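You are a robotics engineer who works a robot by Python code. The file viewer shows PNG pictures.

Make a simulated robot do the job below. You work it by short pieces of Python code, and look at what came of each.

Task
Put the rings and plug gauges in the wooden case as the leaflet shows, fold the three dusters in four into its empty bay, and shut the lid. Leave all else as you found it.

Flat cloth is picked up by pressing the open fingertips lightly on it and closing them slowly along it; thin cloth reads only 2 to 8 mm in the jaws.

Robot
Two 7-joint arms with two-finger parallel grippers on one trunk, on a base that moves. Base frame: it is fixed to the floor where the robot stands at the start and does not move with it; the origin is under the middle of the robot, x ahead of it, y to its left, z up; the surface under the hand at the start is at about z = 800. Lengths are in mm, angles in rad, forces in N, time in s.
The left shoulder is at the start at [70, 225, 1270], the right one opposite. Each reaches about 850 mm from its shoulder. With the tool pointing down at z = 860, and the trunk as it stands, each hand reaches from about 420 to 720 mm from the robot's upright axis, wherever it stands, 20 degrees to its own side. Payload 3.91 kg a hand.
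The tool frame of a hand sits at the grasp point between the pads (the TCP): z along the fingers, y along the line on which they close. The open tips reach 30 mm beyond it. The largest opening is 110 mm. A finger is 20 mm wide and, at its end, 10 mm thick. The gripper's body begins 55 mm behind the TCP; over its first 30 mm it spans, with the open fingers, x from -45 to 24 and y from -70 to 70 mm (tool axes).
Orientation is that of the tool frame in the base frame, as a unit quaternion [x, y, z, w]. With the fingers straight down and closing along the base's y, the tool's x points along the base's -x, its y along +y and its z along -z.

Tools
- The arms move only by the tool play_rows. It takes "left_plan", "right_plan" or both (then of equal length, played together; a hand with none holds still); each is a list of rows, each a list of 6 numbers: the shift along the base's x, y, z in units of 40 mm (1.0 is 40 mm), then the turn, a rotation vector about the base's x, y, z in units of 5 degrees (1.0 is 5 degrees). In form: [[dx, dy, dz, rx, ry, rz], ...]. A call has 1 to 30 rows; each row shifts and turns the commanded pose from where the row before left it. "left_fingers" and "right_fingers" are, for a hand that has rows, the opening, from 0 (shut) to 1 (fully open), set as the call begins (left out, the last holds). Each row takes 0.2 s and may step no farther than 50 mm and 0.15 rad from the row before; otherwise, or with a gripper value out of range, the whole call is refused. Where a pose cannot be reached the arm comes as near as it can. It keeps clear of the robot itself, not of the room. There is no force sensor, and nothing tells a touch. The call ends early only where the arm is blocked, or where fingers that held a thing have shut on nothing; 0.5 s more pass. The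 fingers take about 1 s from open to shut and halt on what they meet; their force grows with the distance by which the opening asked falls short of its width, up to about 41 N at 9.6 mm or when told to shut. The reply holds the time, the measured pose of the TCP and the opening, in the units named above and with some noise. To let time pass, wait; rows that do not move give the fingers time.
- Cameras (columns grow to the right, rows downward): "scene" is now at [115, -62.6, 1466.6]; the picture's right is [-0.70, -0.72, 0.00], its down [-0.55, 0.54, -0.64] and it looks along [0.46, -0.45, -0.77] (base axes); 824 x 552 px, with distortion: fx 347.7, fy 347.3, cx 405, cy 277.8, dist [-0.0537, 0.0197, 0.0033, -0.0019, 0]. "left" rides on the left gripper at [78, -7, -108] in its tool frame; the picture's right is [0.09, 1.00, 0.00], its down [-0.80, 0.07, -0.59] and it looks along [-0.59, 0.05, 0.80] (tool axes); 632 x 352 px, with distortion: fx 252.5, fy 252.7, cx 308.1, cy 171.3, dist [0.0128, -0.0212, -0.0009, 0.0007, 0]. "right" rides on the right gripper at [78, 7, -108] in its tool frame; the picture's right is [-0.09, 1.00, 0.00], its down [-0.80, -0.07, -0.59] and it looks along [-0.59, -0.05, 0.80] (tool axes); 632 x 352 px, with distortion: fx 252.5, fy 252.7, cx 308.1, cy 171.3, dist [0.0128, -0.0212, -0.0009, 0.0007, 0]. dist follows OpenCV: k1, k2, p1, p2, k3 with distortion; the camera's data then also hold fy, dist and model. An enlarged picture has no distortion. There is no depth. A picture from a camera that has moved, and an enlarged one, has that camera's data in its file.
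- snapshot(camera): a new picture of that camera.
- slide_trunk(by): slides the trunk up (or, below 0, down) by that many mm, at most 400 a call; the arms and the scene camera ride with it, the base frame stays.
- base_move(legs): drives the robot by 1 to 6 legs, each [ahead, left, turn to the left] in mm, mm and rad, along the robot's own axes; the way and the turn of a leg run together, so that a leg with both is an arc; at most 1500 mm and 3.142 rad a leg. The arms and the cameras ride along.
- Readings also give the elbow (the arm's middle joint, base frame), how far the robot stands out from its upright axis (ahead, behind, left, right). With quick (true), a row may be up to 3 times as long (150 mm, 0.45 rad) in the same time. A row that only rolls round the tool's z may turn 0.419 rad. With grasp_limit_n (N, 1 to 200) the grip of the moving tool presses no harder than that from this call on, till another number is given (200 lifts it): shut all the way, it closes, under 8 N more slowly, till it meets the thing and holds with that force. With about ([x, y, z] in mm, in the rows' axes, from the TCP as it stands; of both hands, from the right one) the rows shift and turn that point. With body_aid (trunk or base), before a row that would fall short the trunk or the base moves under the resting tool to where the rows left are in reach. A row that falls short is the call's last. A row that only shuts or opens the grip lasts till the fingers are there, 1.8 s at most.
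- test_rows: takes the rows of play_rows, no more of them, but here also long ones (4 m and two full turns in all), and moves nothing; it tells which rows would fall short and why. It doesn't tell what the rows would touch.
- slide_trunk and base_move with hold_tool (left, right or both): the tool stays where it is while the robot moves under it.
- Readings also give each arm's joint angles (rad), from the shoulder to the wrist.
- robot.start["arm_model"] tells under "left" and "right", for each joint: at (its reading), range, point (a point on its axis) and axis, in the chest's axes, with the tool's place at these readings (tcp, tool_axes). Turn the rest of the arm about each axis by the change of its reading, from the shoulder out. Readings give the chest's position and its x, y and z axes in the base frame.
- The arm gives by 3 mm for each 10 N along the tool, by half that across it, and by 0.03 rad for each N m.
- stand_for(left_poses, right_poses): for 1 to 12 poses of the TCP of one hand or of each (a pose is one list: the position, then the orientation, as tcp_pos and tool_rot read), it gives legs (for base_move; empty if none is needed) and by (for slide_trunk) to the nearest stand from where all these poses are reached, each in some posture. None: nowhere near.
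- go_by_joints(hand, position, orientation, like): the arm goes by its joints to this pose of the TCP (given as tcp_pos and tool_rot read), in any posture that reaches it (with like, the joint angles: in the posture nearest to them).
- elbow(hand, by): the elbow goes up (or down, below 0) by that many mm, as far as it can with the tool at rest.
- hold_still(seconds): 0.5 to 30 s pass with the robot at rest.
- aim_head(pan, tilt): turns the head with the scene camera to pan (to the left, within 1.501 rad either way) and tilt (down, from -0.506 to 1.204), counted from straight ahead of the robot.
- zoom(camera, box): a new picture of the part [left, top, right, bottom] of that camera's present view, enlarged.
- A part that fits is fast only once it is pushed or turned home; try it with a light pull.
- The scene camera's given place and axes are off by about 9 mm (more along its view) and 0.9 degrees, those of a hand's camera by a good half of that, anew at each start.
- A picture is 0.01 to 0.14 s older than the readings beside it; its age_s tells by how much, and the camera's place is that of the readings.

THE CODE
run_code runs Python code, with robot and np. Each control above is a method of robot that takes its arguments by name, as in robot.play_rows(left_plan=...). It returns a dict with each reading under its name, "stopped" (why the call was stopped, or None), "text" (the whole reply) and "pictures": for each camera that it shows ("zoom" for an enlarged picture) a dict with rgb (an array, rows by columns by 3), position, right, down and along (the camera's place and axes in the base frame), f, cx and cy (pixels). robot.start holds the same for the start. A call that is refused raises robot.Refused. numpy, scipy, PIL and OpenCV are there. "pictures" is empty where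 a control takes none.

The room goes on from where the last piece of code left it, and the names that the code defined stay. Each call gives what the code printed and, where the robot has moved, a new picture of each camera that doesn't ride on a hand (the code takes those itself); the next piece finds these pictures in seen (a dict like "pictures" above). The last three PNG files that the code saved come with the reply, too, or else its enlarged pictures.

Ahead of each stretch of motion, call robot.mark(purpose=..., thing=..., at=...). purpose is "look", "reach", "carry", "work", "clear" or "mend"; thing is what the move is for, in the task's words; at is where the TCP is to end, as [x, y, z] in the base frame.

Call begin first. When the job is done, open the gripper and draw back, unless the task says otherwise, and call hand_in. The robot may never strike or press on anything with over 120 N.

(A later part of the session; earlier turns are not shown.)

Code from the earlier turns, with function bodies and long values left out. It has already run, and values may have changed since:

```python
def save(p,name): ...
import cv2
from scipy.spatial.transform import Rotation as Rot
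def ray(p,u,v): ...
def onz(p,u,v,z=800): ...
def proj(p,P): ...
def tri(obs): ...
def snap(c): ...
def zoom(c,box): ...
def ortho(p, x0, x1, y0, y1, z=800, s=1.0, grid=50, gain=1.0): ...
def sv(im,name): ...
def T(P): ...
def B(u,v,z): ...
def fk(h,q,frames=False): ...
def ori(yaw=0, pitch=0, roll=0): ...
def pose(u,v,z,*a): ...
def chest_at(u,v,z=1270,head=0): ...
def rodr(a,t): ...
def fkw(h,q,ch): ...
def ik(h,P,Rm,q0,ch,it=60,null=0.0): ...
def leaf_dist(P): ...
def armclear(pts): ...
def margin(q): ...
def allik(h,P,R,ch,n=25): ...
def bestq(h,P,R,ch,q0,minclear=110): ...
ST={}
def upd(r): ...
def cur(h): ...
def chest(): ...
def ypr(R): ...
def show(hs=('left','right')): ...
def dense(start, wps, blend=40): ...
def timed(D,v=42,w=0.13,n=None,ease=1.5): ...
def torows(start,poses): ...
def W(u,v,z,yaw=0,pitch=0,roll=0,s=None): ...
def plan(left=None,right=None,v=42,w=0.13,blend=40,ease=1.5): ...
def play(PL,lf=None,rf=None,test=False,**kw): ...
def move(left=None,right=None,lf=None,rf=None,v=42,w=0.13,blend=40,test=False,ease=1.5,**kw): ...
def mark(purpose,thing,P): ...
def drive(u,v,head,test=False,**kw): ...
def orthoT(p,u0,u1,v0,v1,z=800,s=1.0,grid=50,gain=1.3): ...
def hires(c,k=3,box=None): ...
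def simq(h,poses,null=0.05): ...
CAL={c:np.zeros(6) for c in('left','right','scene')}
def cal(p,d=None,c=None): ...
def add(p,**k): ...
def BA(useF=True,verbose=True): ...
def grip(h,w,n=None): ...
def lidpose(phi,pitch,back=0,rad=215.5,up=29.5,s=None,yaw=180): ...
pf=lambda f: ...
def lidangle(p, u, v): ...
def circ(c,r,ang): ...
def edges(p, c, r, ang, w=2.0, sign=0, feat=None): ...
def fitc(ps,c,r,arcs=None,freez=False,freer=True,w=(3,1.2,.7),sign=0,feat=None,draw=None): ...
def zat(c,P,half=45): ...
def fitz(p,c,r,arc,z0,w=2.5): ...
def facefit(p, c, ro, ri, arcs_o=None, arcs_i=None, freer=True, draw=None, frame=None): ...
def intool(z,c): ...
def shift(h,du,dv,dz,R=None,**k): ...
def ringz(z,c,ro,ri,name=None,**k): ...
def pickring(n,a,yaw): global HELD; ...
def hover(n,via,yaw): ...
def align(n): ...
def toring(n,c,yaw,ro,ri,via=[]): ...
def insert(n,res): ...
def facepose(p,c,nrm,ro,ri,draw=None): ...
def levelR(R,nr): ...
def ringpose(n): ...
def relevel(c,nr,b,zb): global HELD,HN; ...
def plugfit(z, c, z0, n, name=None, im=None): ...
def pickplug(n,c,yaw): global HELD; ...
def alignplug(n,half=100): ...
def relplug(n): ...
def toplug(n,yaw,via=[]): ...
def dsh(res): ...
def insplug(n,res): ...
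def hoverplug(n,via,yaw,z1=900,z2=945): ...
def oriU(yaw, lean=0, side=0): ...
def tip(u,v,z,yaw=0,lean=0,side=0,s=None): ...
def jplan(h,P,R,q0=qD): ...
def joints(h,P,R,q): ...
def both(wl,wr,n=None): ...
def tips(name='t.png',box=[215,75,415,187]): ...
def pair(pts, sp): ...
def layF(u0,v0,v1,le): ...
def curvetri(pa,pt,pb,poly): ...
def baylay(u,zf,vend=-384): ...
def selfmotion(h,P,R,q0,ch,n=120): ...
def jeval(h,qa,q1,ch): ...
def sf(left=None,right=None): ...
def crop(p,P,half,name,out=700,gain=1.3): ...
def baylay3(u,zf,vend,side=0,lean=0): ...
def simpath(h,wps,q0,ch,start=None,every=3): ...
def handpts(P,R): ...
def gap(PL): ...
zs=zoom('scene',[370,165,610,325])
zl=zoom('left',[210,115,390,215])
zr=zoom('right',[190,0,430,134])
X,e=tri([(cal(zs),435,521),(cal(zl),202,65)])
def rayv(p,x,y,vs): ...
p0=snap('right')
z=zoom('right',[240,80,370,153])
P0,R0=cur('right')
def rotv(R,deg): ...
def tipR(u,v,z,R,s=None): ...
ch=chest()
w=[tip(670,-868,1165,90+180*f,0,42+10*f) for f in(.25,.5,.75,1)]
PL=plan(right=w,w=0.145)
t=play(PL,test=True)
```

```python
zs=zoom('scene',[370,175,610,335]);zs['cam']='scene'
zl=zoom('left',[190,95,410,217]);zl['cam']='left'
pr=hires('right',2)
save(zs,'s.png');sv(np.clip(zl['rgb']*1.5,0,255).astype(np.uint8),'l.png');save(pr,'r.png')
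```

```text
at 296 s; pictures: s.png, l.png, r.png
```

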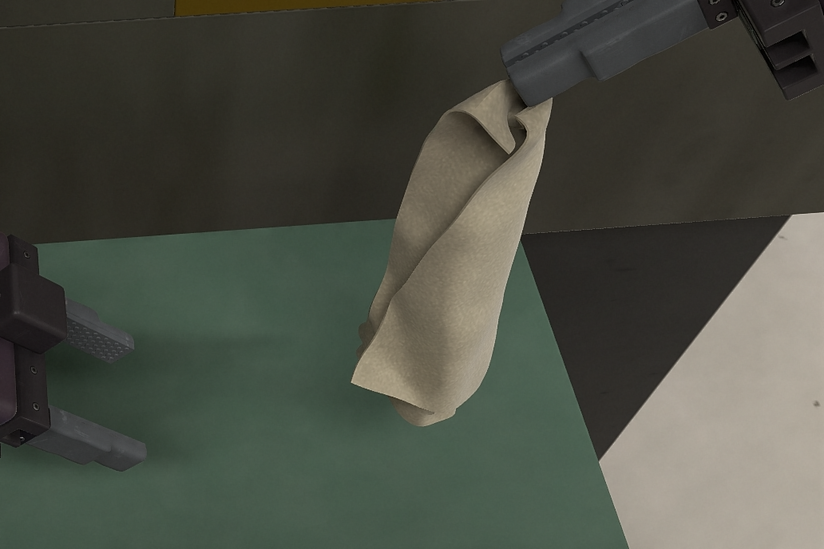

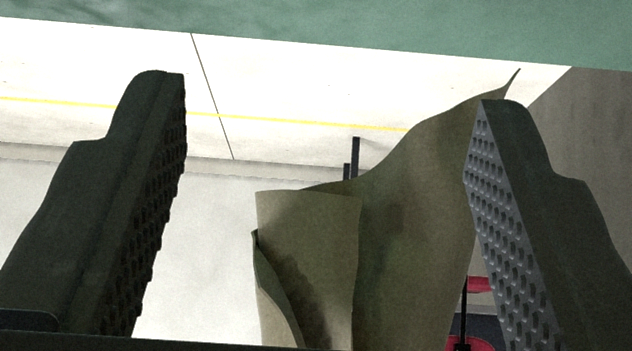

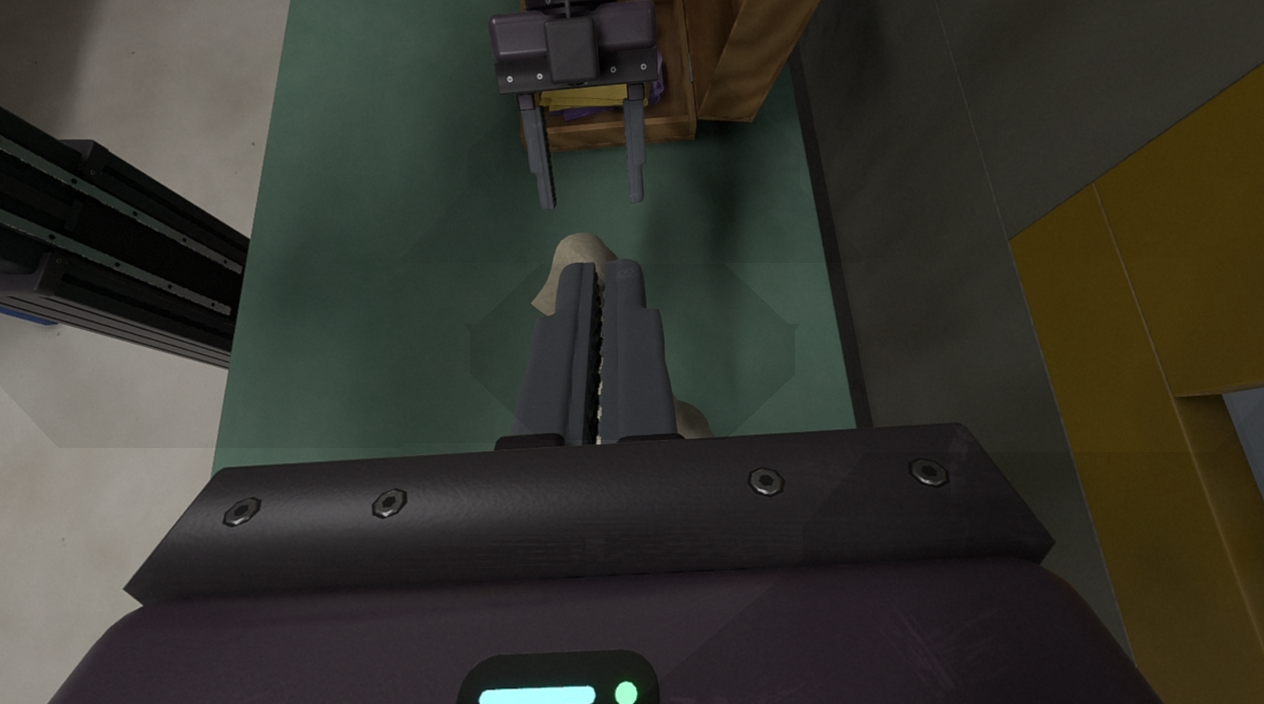

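```python
zs=zoom('scene',[445,215,545,305]);zs['cam']='scene'
zl=zoom('left',[245,145,355,217]);zl['cam']='left'
zr=zoom('right',[235,105,345,170]);zr['cam']='right'
save(zs,'s.png');sv(np.clip(zl['rgb']*2.2,0,255).astype(np.uint8),'l.png');sv(np.clip(zr['rgb']*1.4,0,255).astype(np.uint8),'r.png')
print(zs['rgb'].shape,zl['rgb'].shape,zr['rgb'].shape)
```

```text
(549, 824, 3) (351, 632, 3) (351, 632, 3)
at 296 s; pictures: s.png, l.png, r.png
```

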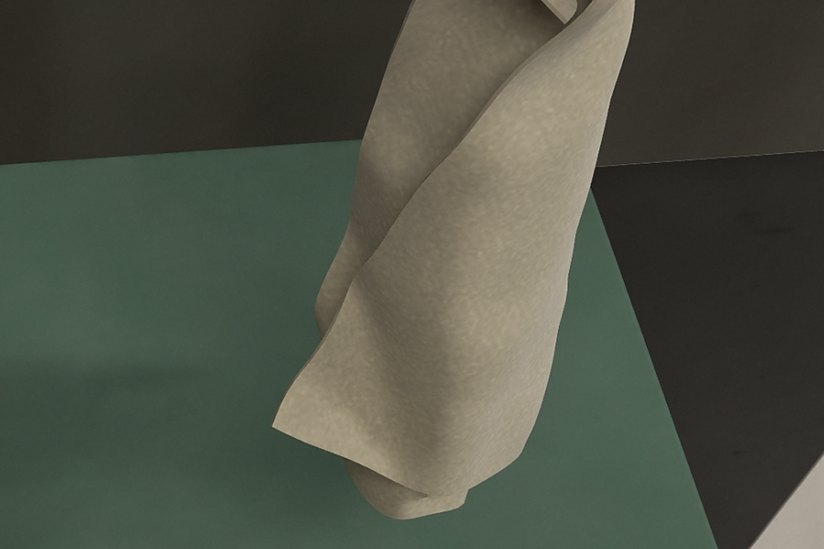

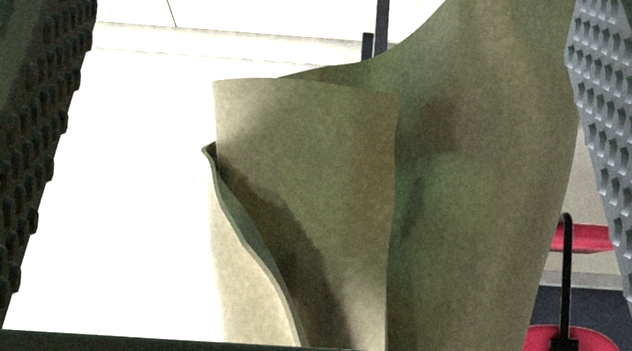

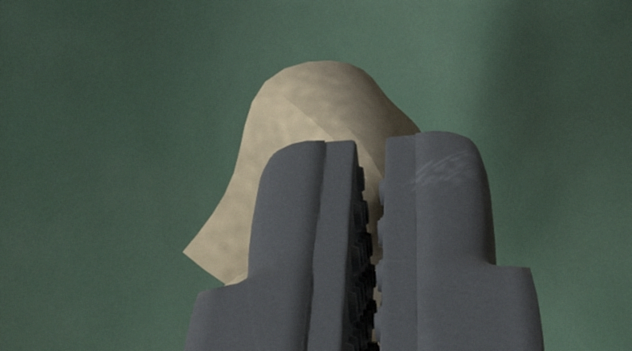

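```python
X,e=tri([(cal(zs),273,427),(cal(zl),204,151),(cal(zr),183,252)]);print('Ca',T(X).round(1),e)
X,e=tri([(cal(zs),273,427),(cal(zl),204,151)]);print('Ca',T(X).round(1),e)
# edge up from the corner
def edge3(pa,ptsa,pb,ptsb):
    pb_=np.array(ptsb,float);s=np.linspace(0,len(pb_)-1,200);Q=np.c_[np.interp(s,range(len(pb_)),pb_[:,0]),np.interp(s,range(len(pb_)),pb_[:,1])]
    for x,y in ptsa:
        best=min(((tri([(pa,x,y),(pb,*q)])) for q in Q),key=lambda r:r[1].sum());print(T(best[0]).round(),best[1].round(1))
edge3(cal(zl),[(215,185),(225,215),(250,255),(280,295),(298,345)],cal(zs),[(273,427),(290,385),(322,340),(352,280),(375,252),(410,195),(465,135),(510,75)])
print('inner corner',rayv(cal(zl),214,81,[-820,-840,-860,-880]))
print('inner lobe',rayv(cal(zl),398,95,[-820,-840,-860,-880]))
print('inner lobe s',rayv(cal(zs),316,305,[-820,-830,-840,-850,-860]))
print('bottom edge s',rayv(cal(zs),425,495,[-850,-860,-870,-880]))
```

```text
Ca [ 623.1 -808.9  976.9] [16.96 17.   19.32]
Ca [ 635.5 -823.2  963.9] [9.08 9.08]
[ 636. -823.  970.] [5.9 5.9]
[ 636. -822.  974.] [3.2 3.2]
[ 639. -823.  981.] [0. 0.]
[ 647. -827.  989.] [0.1 0.1]
[ 651. -834. 1000.] [0.1 0.1]
inner corner [array([ 629., -820.,  944.]), array([ 628., -840.,  940.]), array([ 627., -860.,  937.]), array([ 625., -880.,  933.])]
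inner lobe [array([ 669., -820.,  944.]), array([ 671., -840.,  941.]), array([ 673., -860.,  937.]), array([ 675., -880.,  933.])]
inner lobe s [array([ 633., -820., 1050.]), array([ 653., -830., 1020.]), array([ 673., -840.,  990.]), array([ 693., -850.,  960.]), array([ 713., -860.,  930.])]
bottom edge s [array([ 593., -850., 1011.]), array([ 608., -860.,  983.]), array([ 622., -870.,  956.]), array([ 637., -880.,  929.])]
at 296 s; pictures: none, as the robot has not moved
```

```python
S_=(cal(zs),273,427);R_=(cal(zr),183,252)
for n,L_ in dict(a=(cal(zl),204,151),b=(cal(zl),214,81),c=(cal(zl),398,95),d=(cal(zl),215,141)).items():
    for m,o in dict(s=S_,r=R_).items():
        X,e=tri([L_,o]);print(n,m,T(X).round(1),e.round(1))
X,e=tri([S_,R_]);print('s r',T(X).round(1),e)
print(T(cal(zs)['position']),T(cal(zl)['position']),T(cal(zr)['position']))
print(CAL)
for h,p in(('right',zs),):
    P,R=cur(h);print(proj(cal(p),P+R.apply([0,0,30])))
zs2=zoom('scene',[370,175,610,335]);zs2['cam']='scene';im=np.ascontiguousarray(zs2['rgb']).astype(np.uint8)
for h in('left','right'):
    P,R=cur(h);w_=ST[h+'_opening']/2
    for y in(-w_,w_):
        for x in(-8,8):
            q=proj(cal(zs2),P+R.apply([x,y,30]))[0];cv2.circle(im,(int(q[0]),int(q[1])),2,(255,0,0),-1)
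sv(im,'s.png')
```

```text
a s [ 635.5 -823.2  963.9] [9.1 9.1]
a r [ 616.7 -794.5  965.6] [13.2 13.2]
b s [ 639.4 -825.9  950. ] [12.8 12.8]
b r [ 615.8 -789.5  952.9] [15.2 15.2]
c s [ 666.2 -833.7  939.1] [5.1 5.1]
c r [ 634.1 -787.5  956.4] [32.5 32.5]
d s [ 637.4 -824.1  961.3] [8.8 8.8]
d r [ 617.5 -793.8  963.8] [14.4 14.4]
s r [ 615.3 -811.4 1015.2] [1.07 1.07]
[ 322.39 -663.12 1520.52] [ 644.13 -553.94  991.25] [ 683.27 -927.62 1309.44]
{'left': array([ 0.46, -0.67,  3.09, -0.01,  0.01, -0.  ]), 'right': array([ 3.75, -1.53,  1.34,  0.01,  0.  , -0.  ]), 'scene': array([-1.63,  3.61, -8.  , -0.  ,  0.  , -0.01])}
[[ 569.4  -112.69]]
at 296 s; pictures: s.png
```

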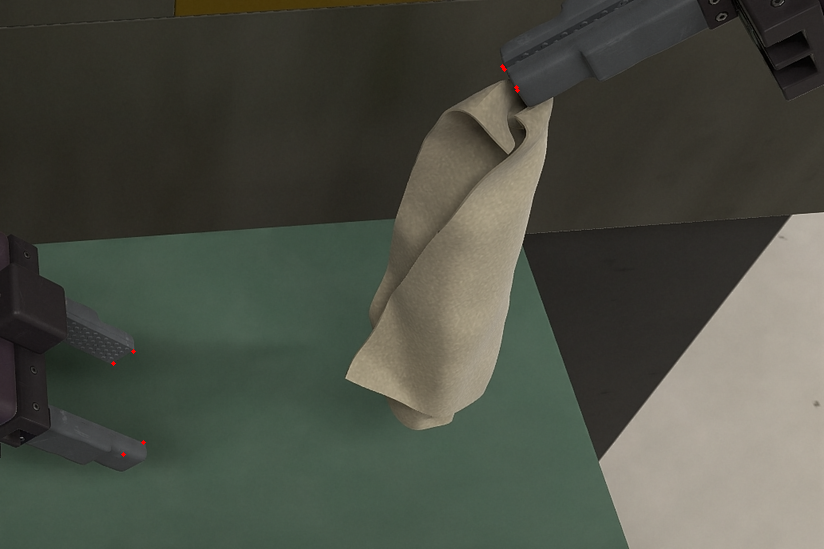

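```python
zt=zoom('scene',[480,180,560,250]);zt['cam']='scene';sv(np.clip(zt['rgb']*1.4,0,255).astype(np.uint8),'t.png')
zs=zoom('scene',[445,215,545,305]);zs['cam']='scene'
zl=zoom('left',[245,145,355,217]);zl['cam']='left'
save(zs,'s.png')
im=np.ascontiguousarray(np.clip(zl['rgb']*2.2,0,255).astype(np.uint8))
for z in range(940,1011,10):
    X=onz(cal(zs),270,425,z);q=proj(cal(zl),X)[0];cv2.circle(im,(int(q[0]),int(q[1])),2,(255,0,0),-1);cv2.putText(im,str(z),(int(q[0])+4,int(q[1])),0,.35,(255,0,0))
    print(T(X).round(1))
sv(cv2.resize(im,None,fx=2,fy=2),'l.png')
```

```text
[ 660.6 -831.8  940. ]
[ 654.8 -828.9  950. ]
[ 649. -826.  960.]
[ 643.2 -823.1  970. ]
[ 637.3 -820.2  980. ]
[ 631.5 -817.3  990. ]
[ 625.7 -814.4 1000. ]
[ 619.8 -811.5 1010. ]
at 296 s; pictures: t.png, s.png, l.png
```

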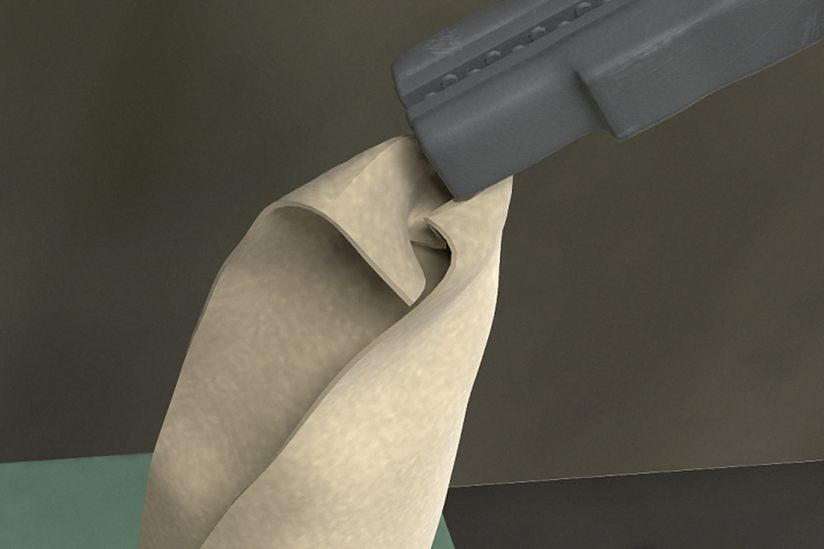

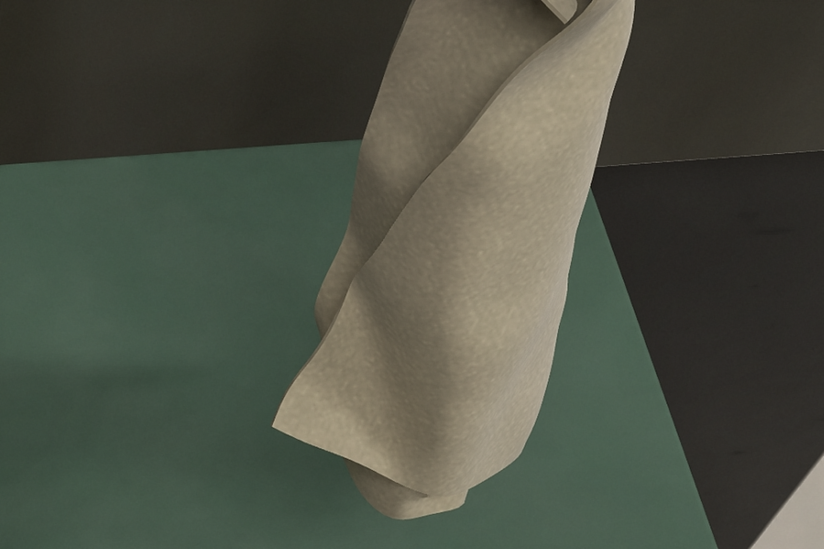

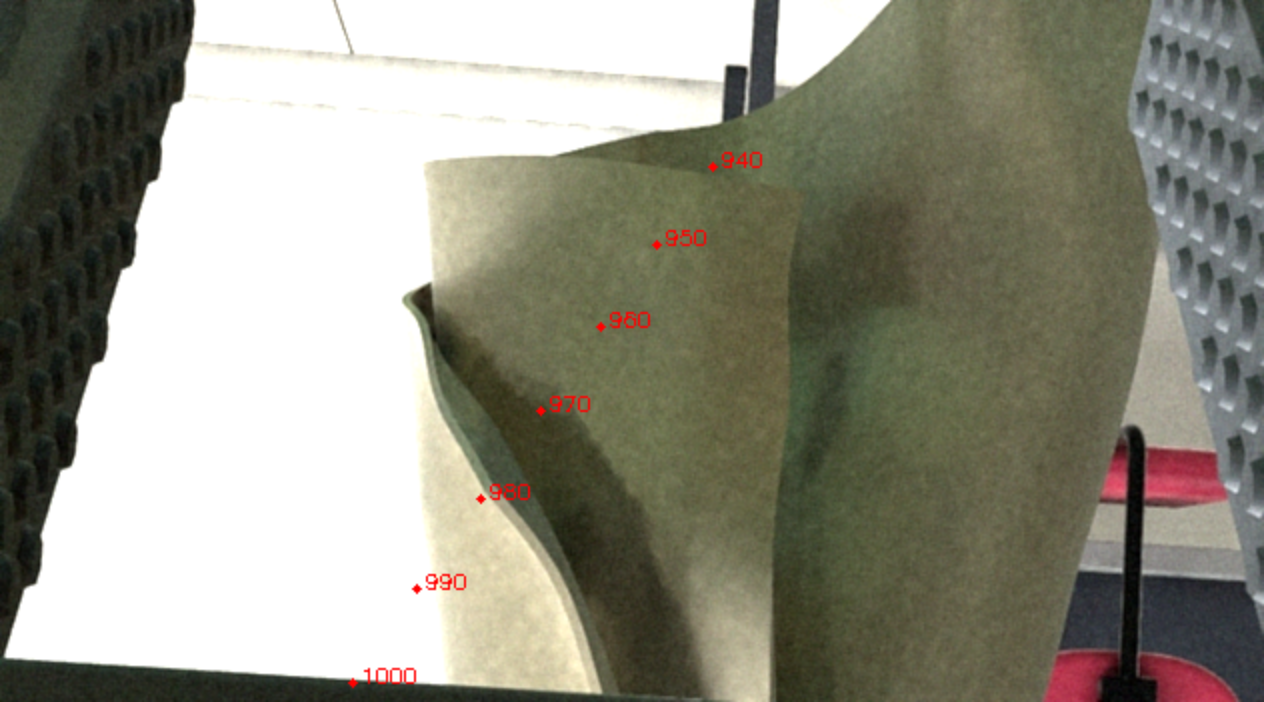

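```python
def Rzy(z,y):
    z=B(*z);z/=np.linalg.norm(z);y=B(*y);y=y-z*(y@z);y/=np.linalg.norm(y)
    return Rot.from_matrix(np.c_[np.cross(y,z),y,z])
Rg=Rzy((-0.12,-0.85,-0.5),(0.9,0,-0.42));zg=T(Rg.apply([0,0,1]));print(zg,T(Rg.apply([0,1,0])),T(Rg.apply([1,0,0])))
G=np.array([637,-845,977.]);pre=G-42*zg
w=[tipR(*(G-100*zg+[0,0,-10]),Rg),tipR(*pre,Rg,s=18)]
w=[tipR(*pre,Rg,s=26)]
q=simpath('left',w+[tipR(*G,Rg)],ST['left_joint angles'],chest(),every=2)
PL=plan(left=w);print(gap(PL));t=play(PL,test=True)
if 'every row' in t:
    mark('reach','beige duster (neighbouring corner)',tipR(*G,Rg)[0])
    r=play(PL,lf=36);show()
    zs=zoom('scene',[425,205,545,305]);zs['cam']='scene'
    zl=zoom('left',[225,85,385,175]);zl['cam']='left'
    save(zs,'s.png');sv(cv2.resize(np.clip(zl['rgb']*1.8,0,255).astype(np.uint8),None,fx=2,fy=2),'l.png')
```

```text
[-0.12 -0.86 -0.5 ] [ 0.92  0.09 -0.37] [-0.36  0.51 -0.78]
     [ 650. -689.  974.] [1.02, 0.77, -1.42, 1.77, -0.74, 0.05, 0.92] 0 [ 508. -259. 1212.]
     [ 648. -728.  990.] [0.98, 0.68, -1.35, 1.71, -0.76, 0.11, 1.05] 0 [ 516. -281. 1196.]
     [ 646. -769. 1007.] [0.95, 0.58, -1.29, 1.64, -0.75, 0.17, 1.18] 0 [ 522. -306. 1180.]
     [ 642. -812.  996.] [0.91, 0.46, -1.29, 1.54, -0.72, 0.15, 1.2] 0 [ 526. -341. 1164.]
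left worst 0.0 margin 0.71
125.74184841064915
test 6 rows: every row is in reach
left uvz [ 645.9 -783.6 1013.1] ypr [-54.8  51.2 -36.2] open 38.8 q [ 0.98  0.57 -1.34  1.64 -0.69  0.2   1.26] elbow [ 525. -312. 1187.]
right uvz [ 670.5 -891.2 1183. ] ypr [-90.2 -52.2  -0.5] open 1.8 q [ 2.1   1.09 -2.17  1.72 -0.74  0.96 -2.26] elbow [  356. -1153.  1398.]
t 297.4 stopped None chest [ 203.1 -652.5 1329.7] head -6.2
at 297 s; pictures: scene, s.png, l.png
```

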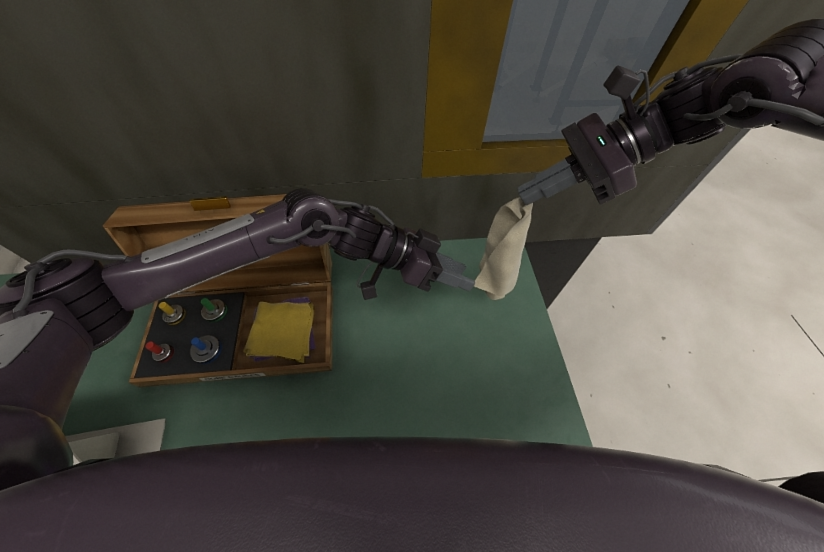

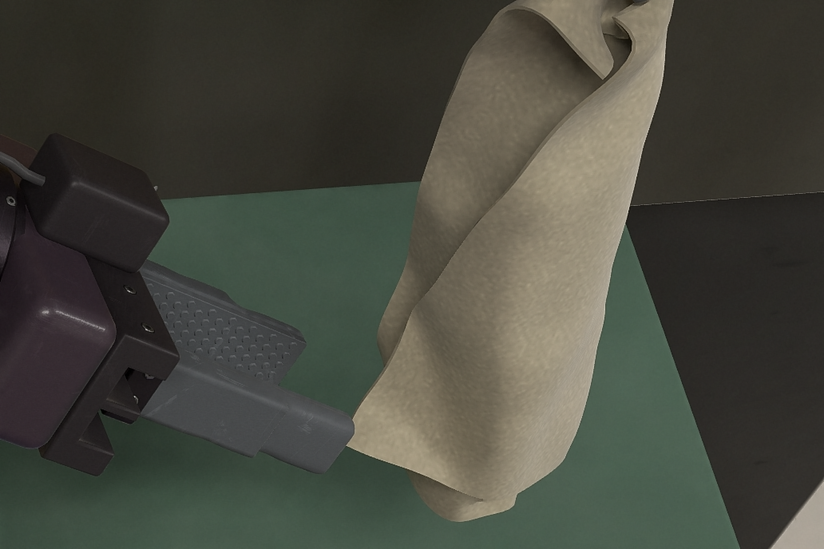

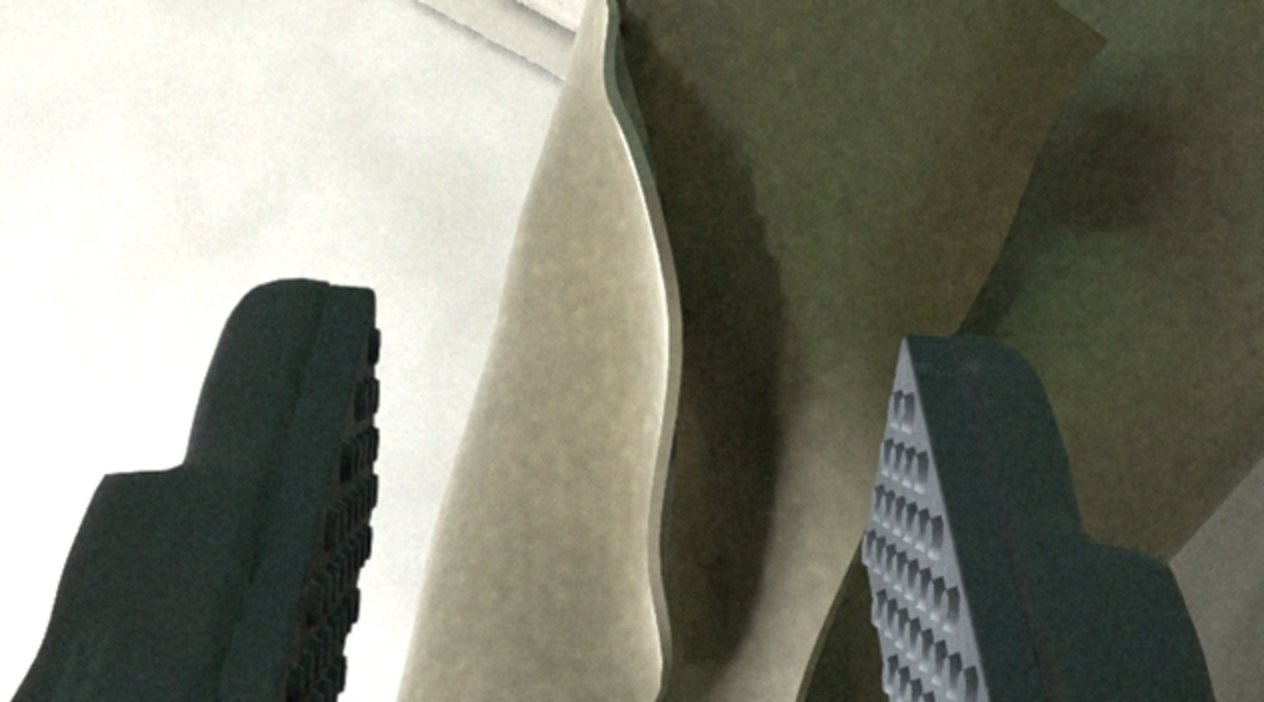

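```python
P,R=cur('left')
def intool(X,h='left'):
    P,R=cur(h);return R.inv().apply(X-P).round(1)
for y in(40,50,60,80,110):
    x={40:305,50:306,60:311,80:321,110:331}[y]
    X,e=tri([(cal(zs),346,445),(cal(zl),x,y)]);print(y,T(X).round(1),e.round(1),intool(X))
poly=[(346,445),(365,400),(390,362),(412,312),(440,280),(480,220),(520,175)]
for pt in((306,50),(321,80),(333,120),(337,170),(330,240),(328,280),(333,330)):
    X,e=curvetri(cal(zl),pt,cal(zs),poly);print(pt,X,e,intool(B(*X)))
print('Cb',rayv(cal(zl),552,20,[-830,-840,-850,-860,-870]))
```

```text
40 [ 633.4 -823.3  974.2] [3.9 3.9] [14.5 -0.7 55. ]
50 [ 633.6 -823.2  975.2] [3.2 3.2] [13.7 -0.9 54.4]
60 [ 634.3 -823.3  975.8] [2.3 2.3] [13.  -0.4 54.1]
80 [ 635.7 -823.3  977. ] [0.4 0.4] [11.5  0.4 53.4]
110 [ 637.3 -823.   979.4] [2.1 2.1] [ 9.2  1.  51.7]
(306, 50) [ 633.6 -823.2  975.2] 3.2 [13.7 -0.9 54.4]
(321, 80) [ 635.7 -823.3  977. ] 0.4 [11.5  0.4 53.4]
(333, 120) [ 640.2 -825.8  981.2] 0.2 [ 5.3  2.8 52.8]
(337, 170) [ 645.1 -829.1  988.2] 0.0 [-3.6  4.4 51.5]
(330, 240) [ 650.1 -834.7  999.4] 0.1 [-17.    4.4  50. ]
(328, 280) [ 653.3 -837.7 1006. ] 0.3 [-24.8   4.7  48.9]
(333, 330) [ 659.5 -842.1 1014.3] 0.1 [-35.8   6.9  47.7]
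Cb [array([ 668., -830.,  947.]), array([ 671., -840.,  943.]), array([ 673., -850.,  940.]), array([ 676., -860.,  936.]), array([ 678., -870.,  932.])]
at 297 s; pictures: none, as the robot has not moved
```

```python
P,R=cur('left');Pg=P+R.apply([-2,1.5,46])
mark('reach','beige duster (neighbouring corner)',Pg)
r=move(left=[(Pg,R,16)],lf=30)
r=grip('left',0,15);show()
zs=zoom('scene',[425,195,555,305]);zs['cam']='scene'
zl=zoom('left',[225,85,385,175]);zl['cam']='left'
save(zs,'s.png');sv(cv2.resize(np.clip(zl['rgb']*1.8,0,255).astype(np.uint8),None,fx=2,fy=2),'l.png')
```

```text
left uvz [ 642.5 -824.1  991.3] ypr [-54.6  50.9 -36.4] open 2.1 q [ 0.96  0.44 -1.37  1.53 -0.66  0.16  1.24] elbow [ 532. -348. 1173.]
right uvz [ 670.7 -891.6 1182.9] ypr [-90.2 -52.2  -0.5] open 1.8 q [ 2.1   1.09 -2.17  1.72 -0.74  0.96 -2.26] elbow [  356. -1153.  1399.]
t 300.9 stopped None chest [ 203.2 -653.1 1329.7] head -6.2
at 301 s; pictures: scene, s.png, l.png
```

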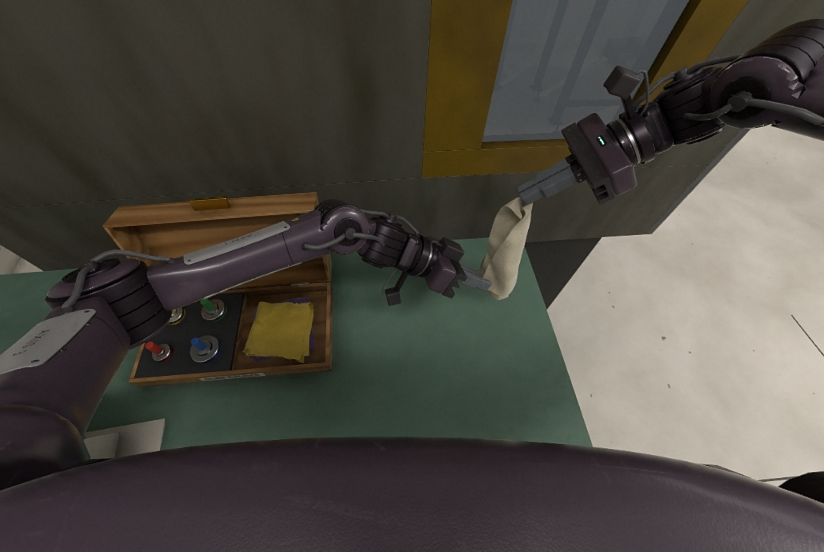

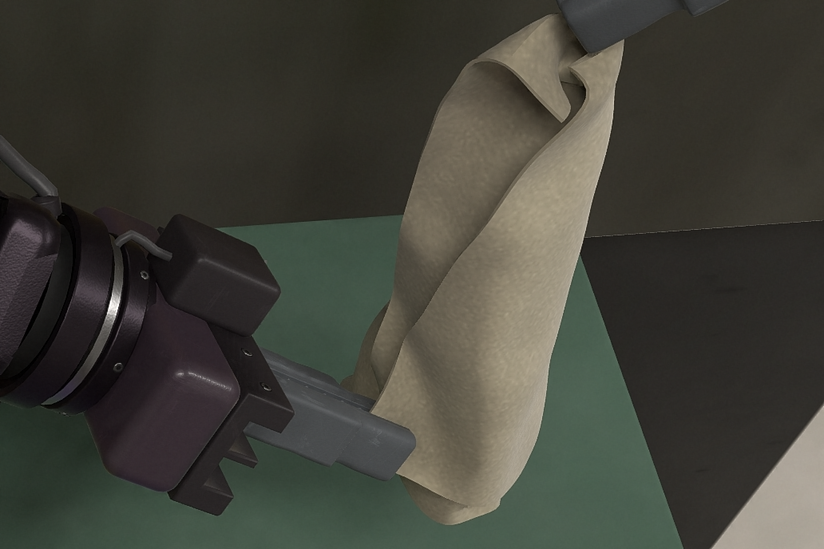

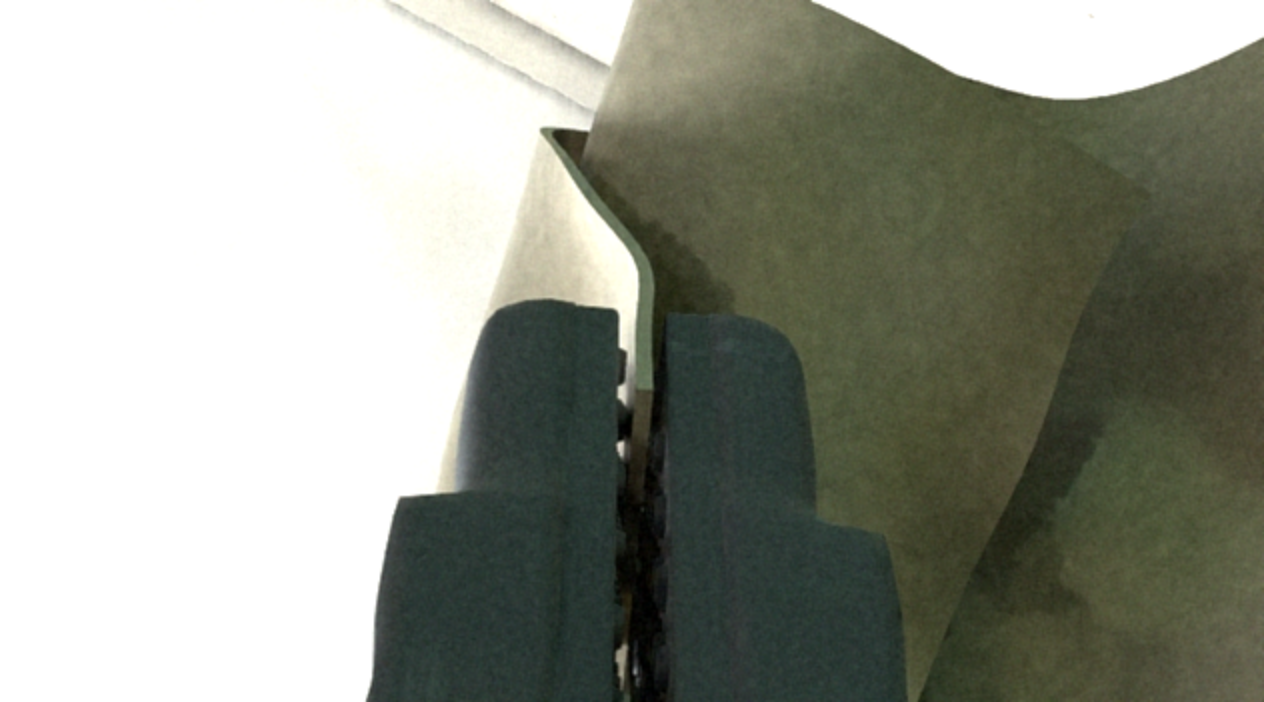

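```python
def tipsof(h):
    P,R=cur(h);return T(P+R.apply([0,0,30]))
from scipy.spatial.transform import Slerp
tl,tr=tipsof('left'),tipsof('right');print(tl,tr)
Rl0=cur('left')[1];Rr0=cur('right')[1]
Rl1=oriU(-90,0,-14);tr1=np.array([712,-875,1070.])
sl=Slerp([0,1],Rot.concatenate([Rl0,Rl1]))
d0=(tl-tr)/np.linalg.norm(tl-tr);d1=np.array([0,1,-0.05]);d1/=np.linalg.norm(d1);a=np.arccos(d0@d1)
N=16;PL={'left':[],'right':[]}
for k in range(1,N+1):
    f=(1-np.cos(np.pi*k/N))/2*0.6+0.4*k/N
    d=(np.sin((1-f)*a)*d0+np.sin(f*a)*d1)/np.sin(a);L=np.linalg.norm(tl-tr)+(184-np.linalg.norm(tl-tr))*min(1,2*f)-8*np.sin(np.pi*f)
    r_=tr+(tr1-tr)*f;l_=r_+L*d
    PL['right'].append(tip(*r_,270-90*f,22*f,52-30*f)[:2]);PL['left'].append(tipR(*l_,sl(f))[:2])
print(gap(PL),[T(p).round() for p,_ in PL['left'][::3]])
print(max(np.linalg.norm(r[3:])*5/57.3 for h in PL for r in np.array(torows(cur(h),PL[h]))))
t=play(PL,test=True)
q=simpath('left',[PL['left'][k] for k in(4,8,12,15)],ST['left_joint angles'],chest(),every=4)
q=simpath('right',[PL['right'][k] for k in(4,8,12,15)],ST['right_joint angles'],chest(),every=4)
```

```text
[ 638.82 -849.67  976.08] [ 670.51 -867.86 1164.52]
113.07191825843421 [array([ 644., -816.,  991.]), array([ 654., -781.,  995.]), array([ 669., -739., 1013.]), array([ 687., -705., 1040.]), array([ 702., -688., 1070.]), array([ 712., -684., 1090.])]
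0.12342059700642607
test 16 rows: every row is in reach
     [ 645. -816.  993.] [0.97, 0.44, -1.36, 1.52, -0.7, 0.16, 1.23] 0 [ 536. -347. 1175.]
     [ 677. -724. 1026.] [1.33, 0.55, -1.52, 1.61, -1.0, 0.14, 1.27] 0 [ 565. -322. 1266.]
     [ 712. -684. 1090.] [1.84, 0.38, -1.88, 1.57, -1.11, 0.31, 1.35] 0 [ 578. -368. 1398.]
left worst 0.0 margin 0.35
     [ 672. -891. 1180.] [1.9, 1.11, -1.9, 1.68, -0.93, 0.9, -2.33] 0 [  364. -1154.  1373.]
     [ 683. -890. 1151.] [1.73, 1.12, -1.69, 1.75, -1.03, 0.59, -1.88] 0 [  367. -1156.  1352.]
     [ 694. -888. 1121.] [1.64, 1.11, -1.62, 1.83, -1.03, 0.3, -1.36] 0 [  370. -1155.  1340.]
     [ 702. -886. 1096.] [1.56, 1.09, -1.58, 1.89, -1.02, 0.05, -0.93] 0 [  377. -1152.  1328.]
right worst 0.0 margin 0.42
at 301 s; pictures: scene
```

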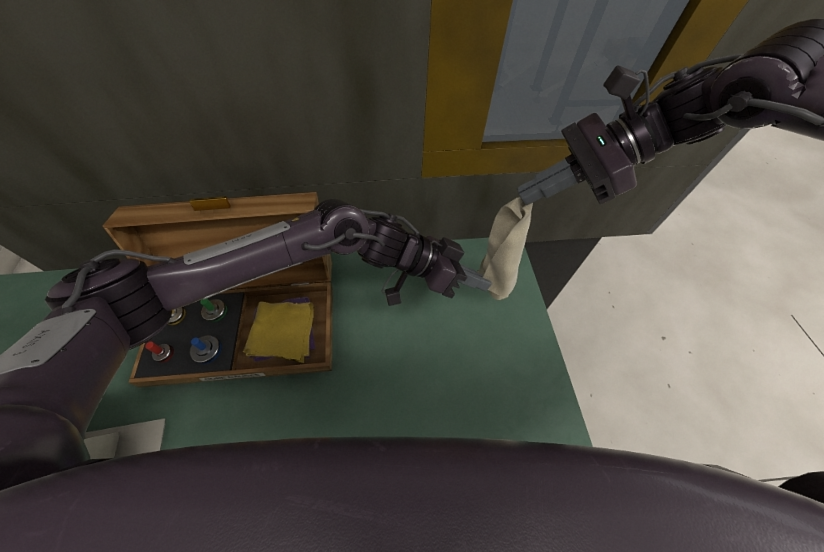

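```python
PL={'left':[],'right':[]}
for k in range(1,N+1):
    f=(1-np.cos(np.pi*k/N))/2*0.6+0.4*k/N
    d=(np.sin((1-f)*a)*d0+np.sin(f*a)*d1)/np.sin(a);L=np.linalg.norm(tl-tr)+(184-np.linalg.norm(tl-tr))*min(1,2*f)-8*np.sin(np.pi*f)
    r_=tr+(tr1-tr)*np.array([f,f,f*f]);l_=r_+L*d
    PL['right'].append(tip(*r_,270-90*f,22*f,52-30*f)[:2]);PL['left'].append(tipR(*l_,sl(f))[:2])
print(gap(PL));t=play(PL,test=True)
if 'every row' in t:
    mark('work','beige duster (spread it between both hands)',PL['left'][-1][0])
    r=play(PL);show()
    zs=zoom('scene',[360,175,600,335]);zs['cam']='scene';save(zs,'s.png')
    pl=hires('left',2);pr=hires('right',2)
    sv(np.clip(pl['rgb']*1.3,0,255).astype(np.uint8),'l.png');sv(np.clip(pr['rgb']*1.3,0,255).astype(np.uint8),'r.png')
```

```text
113.07191825843421
test 16 rows: every row is in reach
left uvz [ 712.2 -683.9 1089.9] ypr [-90.2  14.1   0. ] open 2.1 q [ 1.68  0.42 -1.66  1.55 -1.29  0.18  1.26] elbow [ 580. -359. 1358.]
right uvz [ 701.4 -885.8 1096. ] ypr [-179.5  -22.4  -22. ] open 1.8 q [ 1.95  1.05 -2.05  1.94 -0.82  0.13 -0.83] elbow [  374. -1148.  1381.]
t 304.9 stopped None chest [ 203.5 -653.  1329.3] head -6.2
at 306 s; pictures: scene, s.png, l.png, r.png
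```

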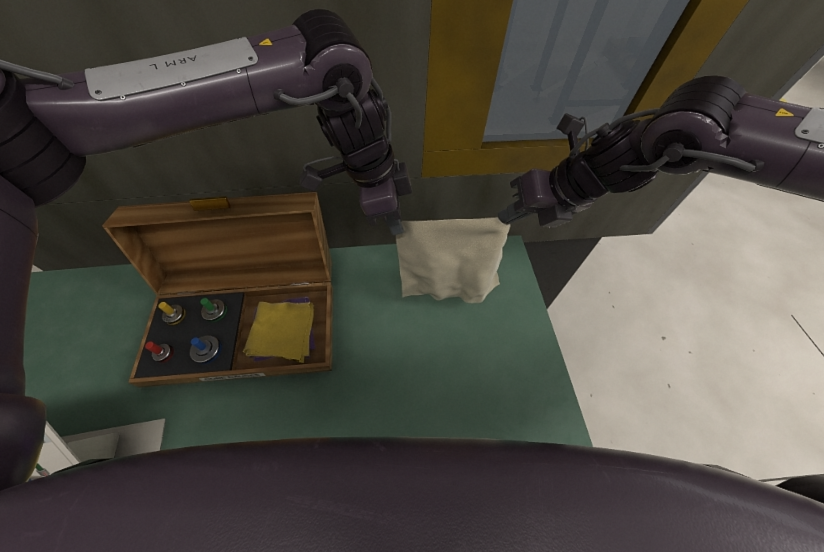

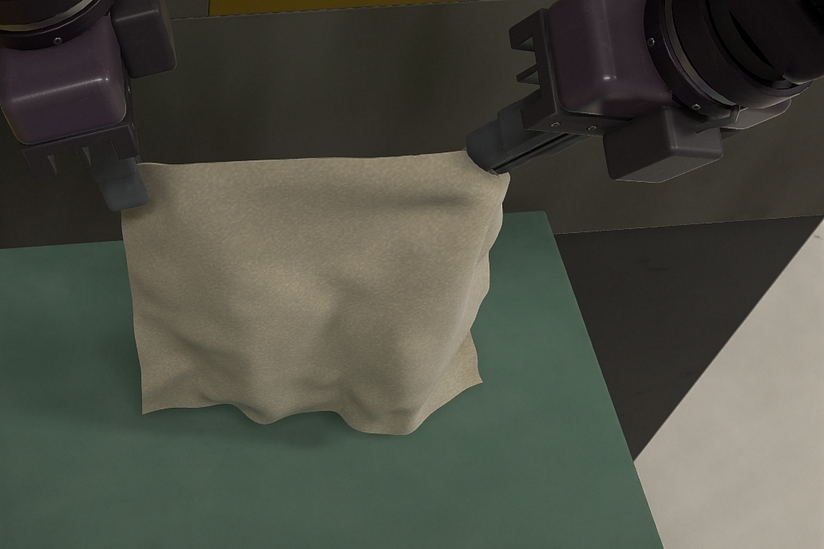

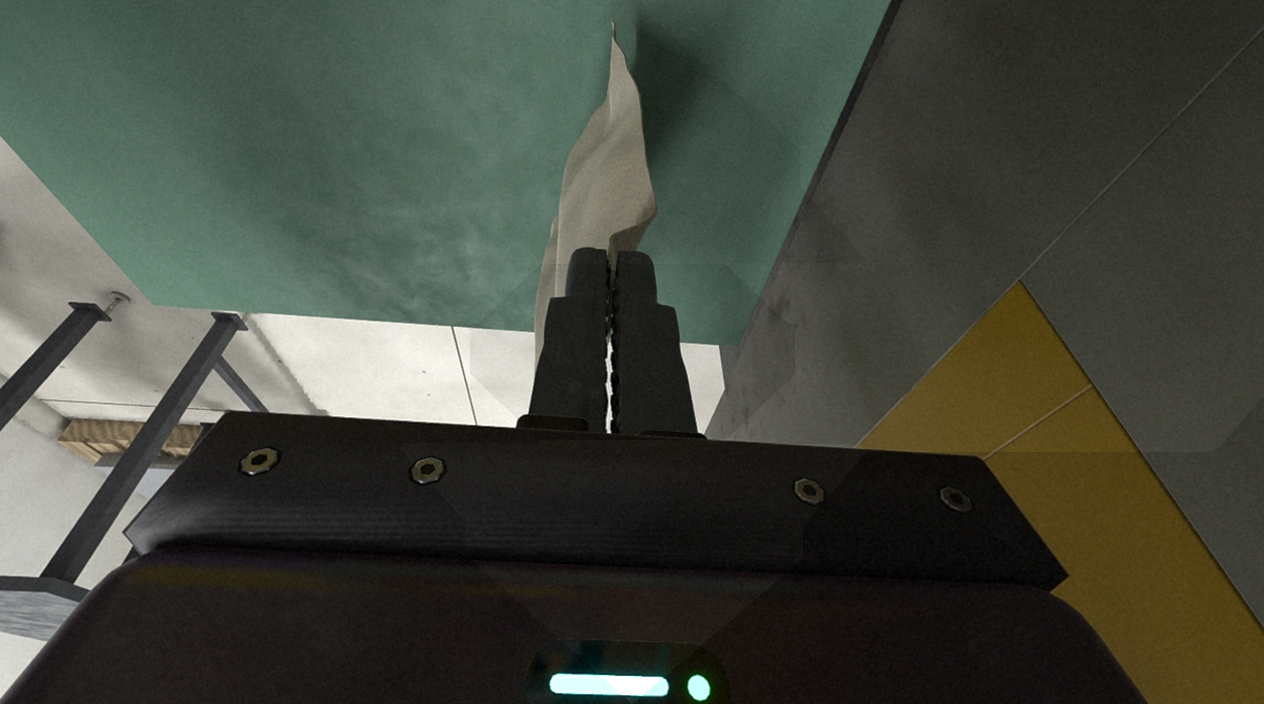

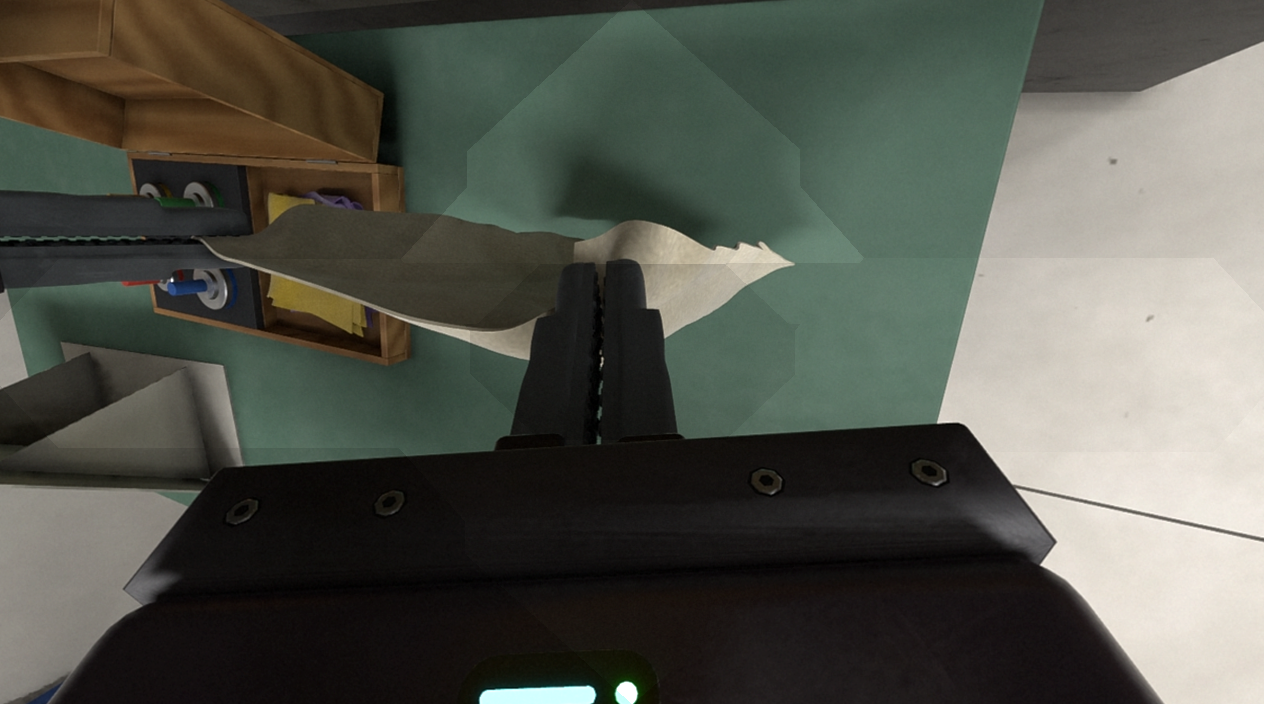

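```python
def laypath(u0,vl0=-700,vl1=-675,D=186):
    pts=[(0,1062),(20,1030),(60,995),(110,948),(160,900),(210,853),(252,816),(264,813)]
    L=[];Rr=[]
    for i,(du,z) in enumerate(pts):
        f=du/264;v=vl0+(vl1-vl0)*f**2
        L.append(tip(u0+du,v,z,-90,0,-12*(1-f)-2,s=None if i==0 else 22))
        Rr.append(tip(u0+du-6*f,v-D,z+6*(1-f),180,5+8*f,24*(1-f)+2,s=None if i==0 else 22))
    return L,Rr
for u0 in(545,):
    L,Rr=laypath(u0)
    PL=plan(left=L,right=Rr,v=30,blend=20);print(gap(PL));play(PL,test=True)
    simpath('left',L,ST['left_joint angles'],chest(),every=3);simpath('right',Rr,ST['right_joint angles'],chest(),every=3)
```

```text
77.08891537270182
test 24 rows: every row is in reach
     [ 703. -684. 1090.] [1.82, 0.4, -1.85, 1.61, -1.13, 0.28, 1.36] 0 [ 578. -363. 1394.]
     [ 618. -689. 1091.] [1.87, 0.45, -1.85, 1.93, -1.09, 0.2, 1.62] 0 [ 570. -347. 1406.]
     [ 555. -693. 1074.] [1.85, 0.43, -1.84, 2.11, -1.08, 0.09, 1.8] 0 [ 574. -354. 1402.]
     [ 600. -693. 1029.] [1.72, 0.39, -1.88, 1.91, -1.09, 0.04, 1.62] 0 [ 583. -365. 1366.]
     [ 647. -691.  986.] [1.6, 0.34, -1.88, 1.68, -1.11, 0.02, 1.44] 0 [ 589. -381. 1332.]
     [ 693. -688.  942.] [1.49, 0.26, -1.87, 1.4, -1.12, 0.01, 1.25] 0 [ 591. -405. 1298.]
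     [ 739. -684.  898.] [1.37, 0.14, -1.84, 1.04, -1.13, 0.02, 1.03] 0 [ 586. -440. 1262.]
     [ 786. -677.  855.] [1.24, -0.14, -1.87, 0.41, -1.14, 0.13, 0.72] 0 [ 562. -521. 1228.]
left worst 6.0 margin 0.0
     [ 692. -887. 1096.] [1.72, 1.1, -1.77, 1.93, -0.95, 0.1, -0.89] 0 [  371. -1154.  1349.]
     [ 605. -894. 1095.] [1.64, 1.28, -1.63, 2.13, -1.12, 0.19, -0.83] 0 [  322. -1172.  1335.]
     [ 558. -898. 1070.] [1.57, 1.35, -1.64, 2.2, -1.15, 0.21, -0.81] 0 [  302. -1176.  1329.]
     [ 604. -895. 1024.] [1.48, 1.17, -1.66, 2.03, -1.1, 0.07, -0.86] 0 [  352. -1162.  1315.]
     [ 650. -890.  978.] [1.39, 0.99, -1.67, 1.82, -1.06, -0.04, -0.91] 0 [  398. -1138.  1295.]
     [ 696. -883.  931.] [1.3, 0.81, -1.65, 1.58, -1.03, -0.13, -0.98] 0 [  437. -1105.  1268.]
     [ 742. -874.  886.] [1.2, 0.61, -1.61, 1.29, -1.0, -0.21, -1.09] 0 [  469. -1061.  1237.]
     [ 789. -864.  844.] [1.13, 0.38, -1.55, 0.92, -0.96, -0.27, -1.25] 0 [ 494. -999. 1207.]
right worst 0.0 margin 0.28
at 306 s; pictures: scene
```

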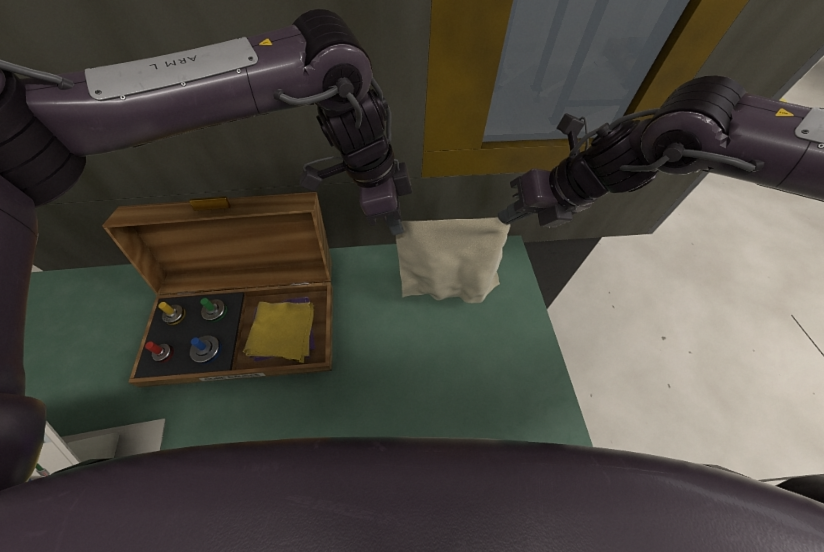

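```python
L,Rr=laypath(505,-700,-672)
PL=plan(left=L,right=Rr,v=30,blend=20);print(gap(PL));play(PL,test=True)
ql=simpath('left',L,ST['left_joint angles'],chest(),every=3);qr=simpath('right',Rr,ST['right_joint angles'],chest(),every=3)
```

```text
77.08891537270185
test 25 rows: every row is in reach
     [ 702. -684. 1090.] [1.82, 0.4, -1.85, 1.61, -1.13, 0.28, 1.36] 0 [ 578. -363. 1394.]
     [ 616. -688. 1090.] [1.87, 0.46, -1.85, 1.94, -1.09, 0.19, 1.62] 0 [ 570. -346. 1406.]
     [ 528. -692. 1091.] [1.9, 0.44, -1.81, 2.21, -1.08, 0.1, 1.9] 0 [ 569. -352. 1415.]
     [ 540. -693. 1046.] [1.78, 0.4, -1.86, 2.12, -1.08, 0.0, 1.81] 0 [ 581. -364. 1382.]
     [ 588. -692. 1003.] [1.66, 0.37, -1.89, 1.91, -1.1, -0.03, 1.62] 0 [ 587. -372. 1347.]
     [ 635. -689.  958.] [1.53, 0.33, -1.88, 1.67, -1.11, -0.05, 1.43] 0 [ 589. -385. 1311.]
     [ 682. -684.  913.] [1.41, 0.25, -1.86, 1.38, -1.12, -0.06, 1.23] 0 [ 588. -406. 1277.]
     [ 730. -678.  870.] [1.29, 0.13, -1.82, 1.01, -1.13, -0.05, 0.99] 0 [ 580. -442. 1242.]
     [ 769. -671.  843.] [1.2, -0.04, -1.74, 0.56, -1.15, -0.04, 0.72] 0 [ 565. -495. 1218.]
left worst 0.0 margin 0.27
     [ 692. -886. 1096.] [1.72, 1.1, -1.77, 1.93, -0.95, 0.1, -0.89] 0 [  371. -1154.  1349.]
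     [ 607. -892. 1095.] [1.61, 1.29, -1.61, 2.15, -1.1, 0.15, -0.83] 0 [  319. -1173.  1333.]
     [ 521. -898. 1095.] [1.56, 1.49, -1.54, 2.36, -1.19, 0.26, -0.78] 0 [  259. -1181.  1330.]
     [ 539. -897. 1048.] [1.41, 1.38, -1.55, 2.26, -1.14, 0.11, -0.82] 0 [  291. -1178.  1319.]
     [ 585. -892. 1004.] [1.37, 1.2, -1.61, 2.08, -1.09, -0.03, -0.86] 0 [  343. -1164.  1303.]
     [ 629. -886.  959.] [1.3, 1.02, -1.63, 1.88, -1.05, -0.14, -0.9] 0 [  389. -1141.  1282.]
     [ 674. -878.  914.] [1.22, 0.83, -1.62, 1.65, -1.02, -0.23, -0.97] 0 [  427. -1109.  1254.]
     [ 719. -868.  870.] [1.14, 0.64, -1.58, 1.37, -0.99, -0.31, -1.07] 0 [  457. -1067.  1223.]
     [ 756. -859.  842.] [1.08, 0.48, -1.52, 1.12, -0.97, -0.37, -1.18] 0 [  476. -1025.  1200.]
right worst 0.0 margin 0.15
at 306 s; pictures: scene
```

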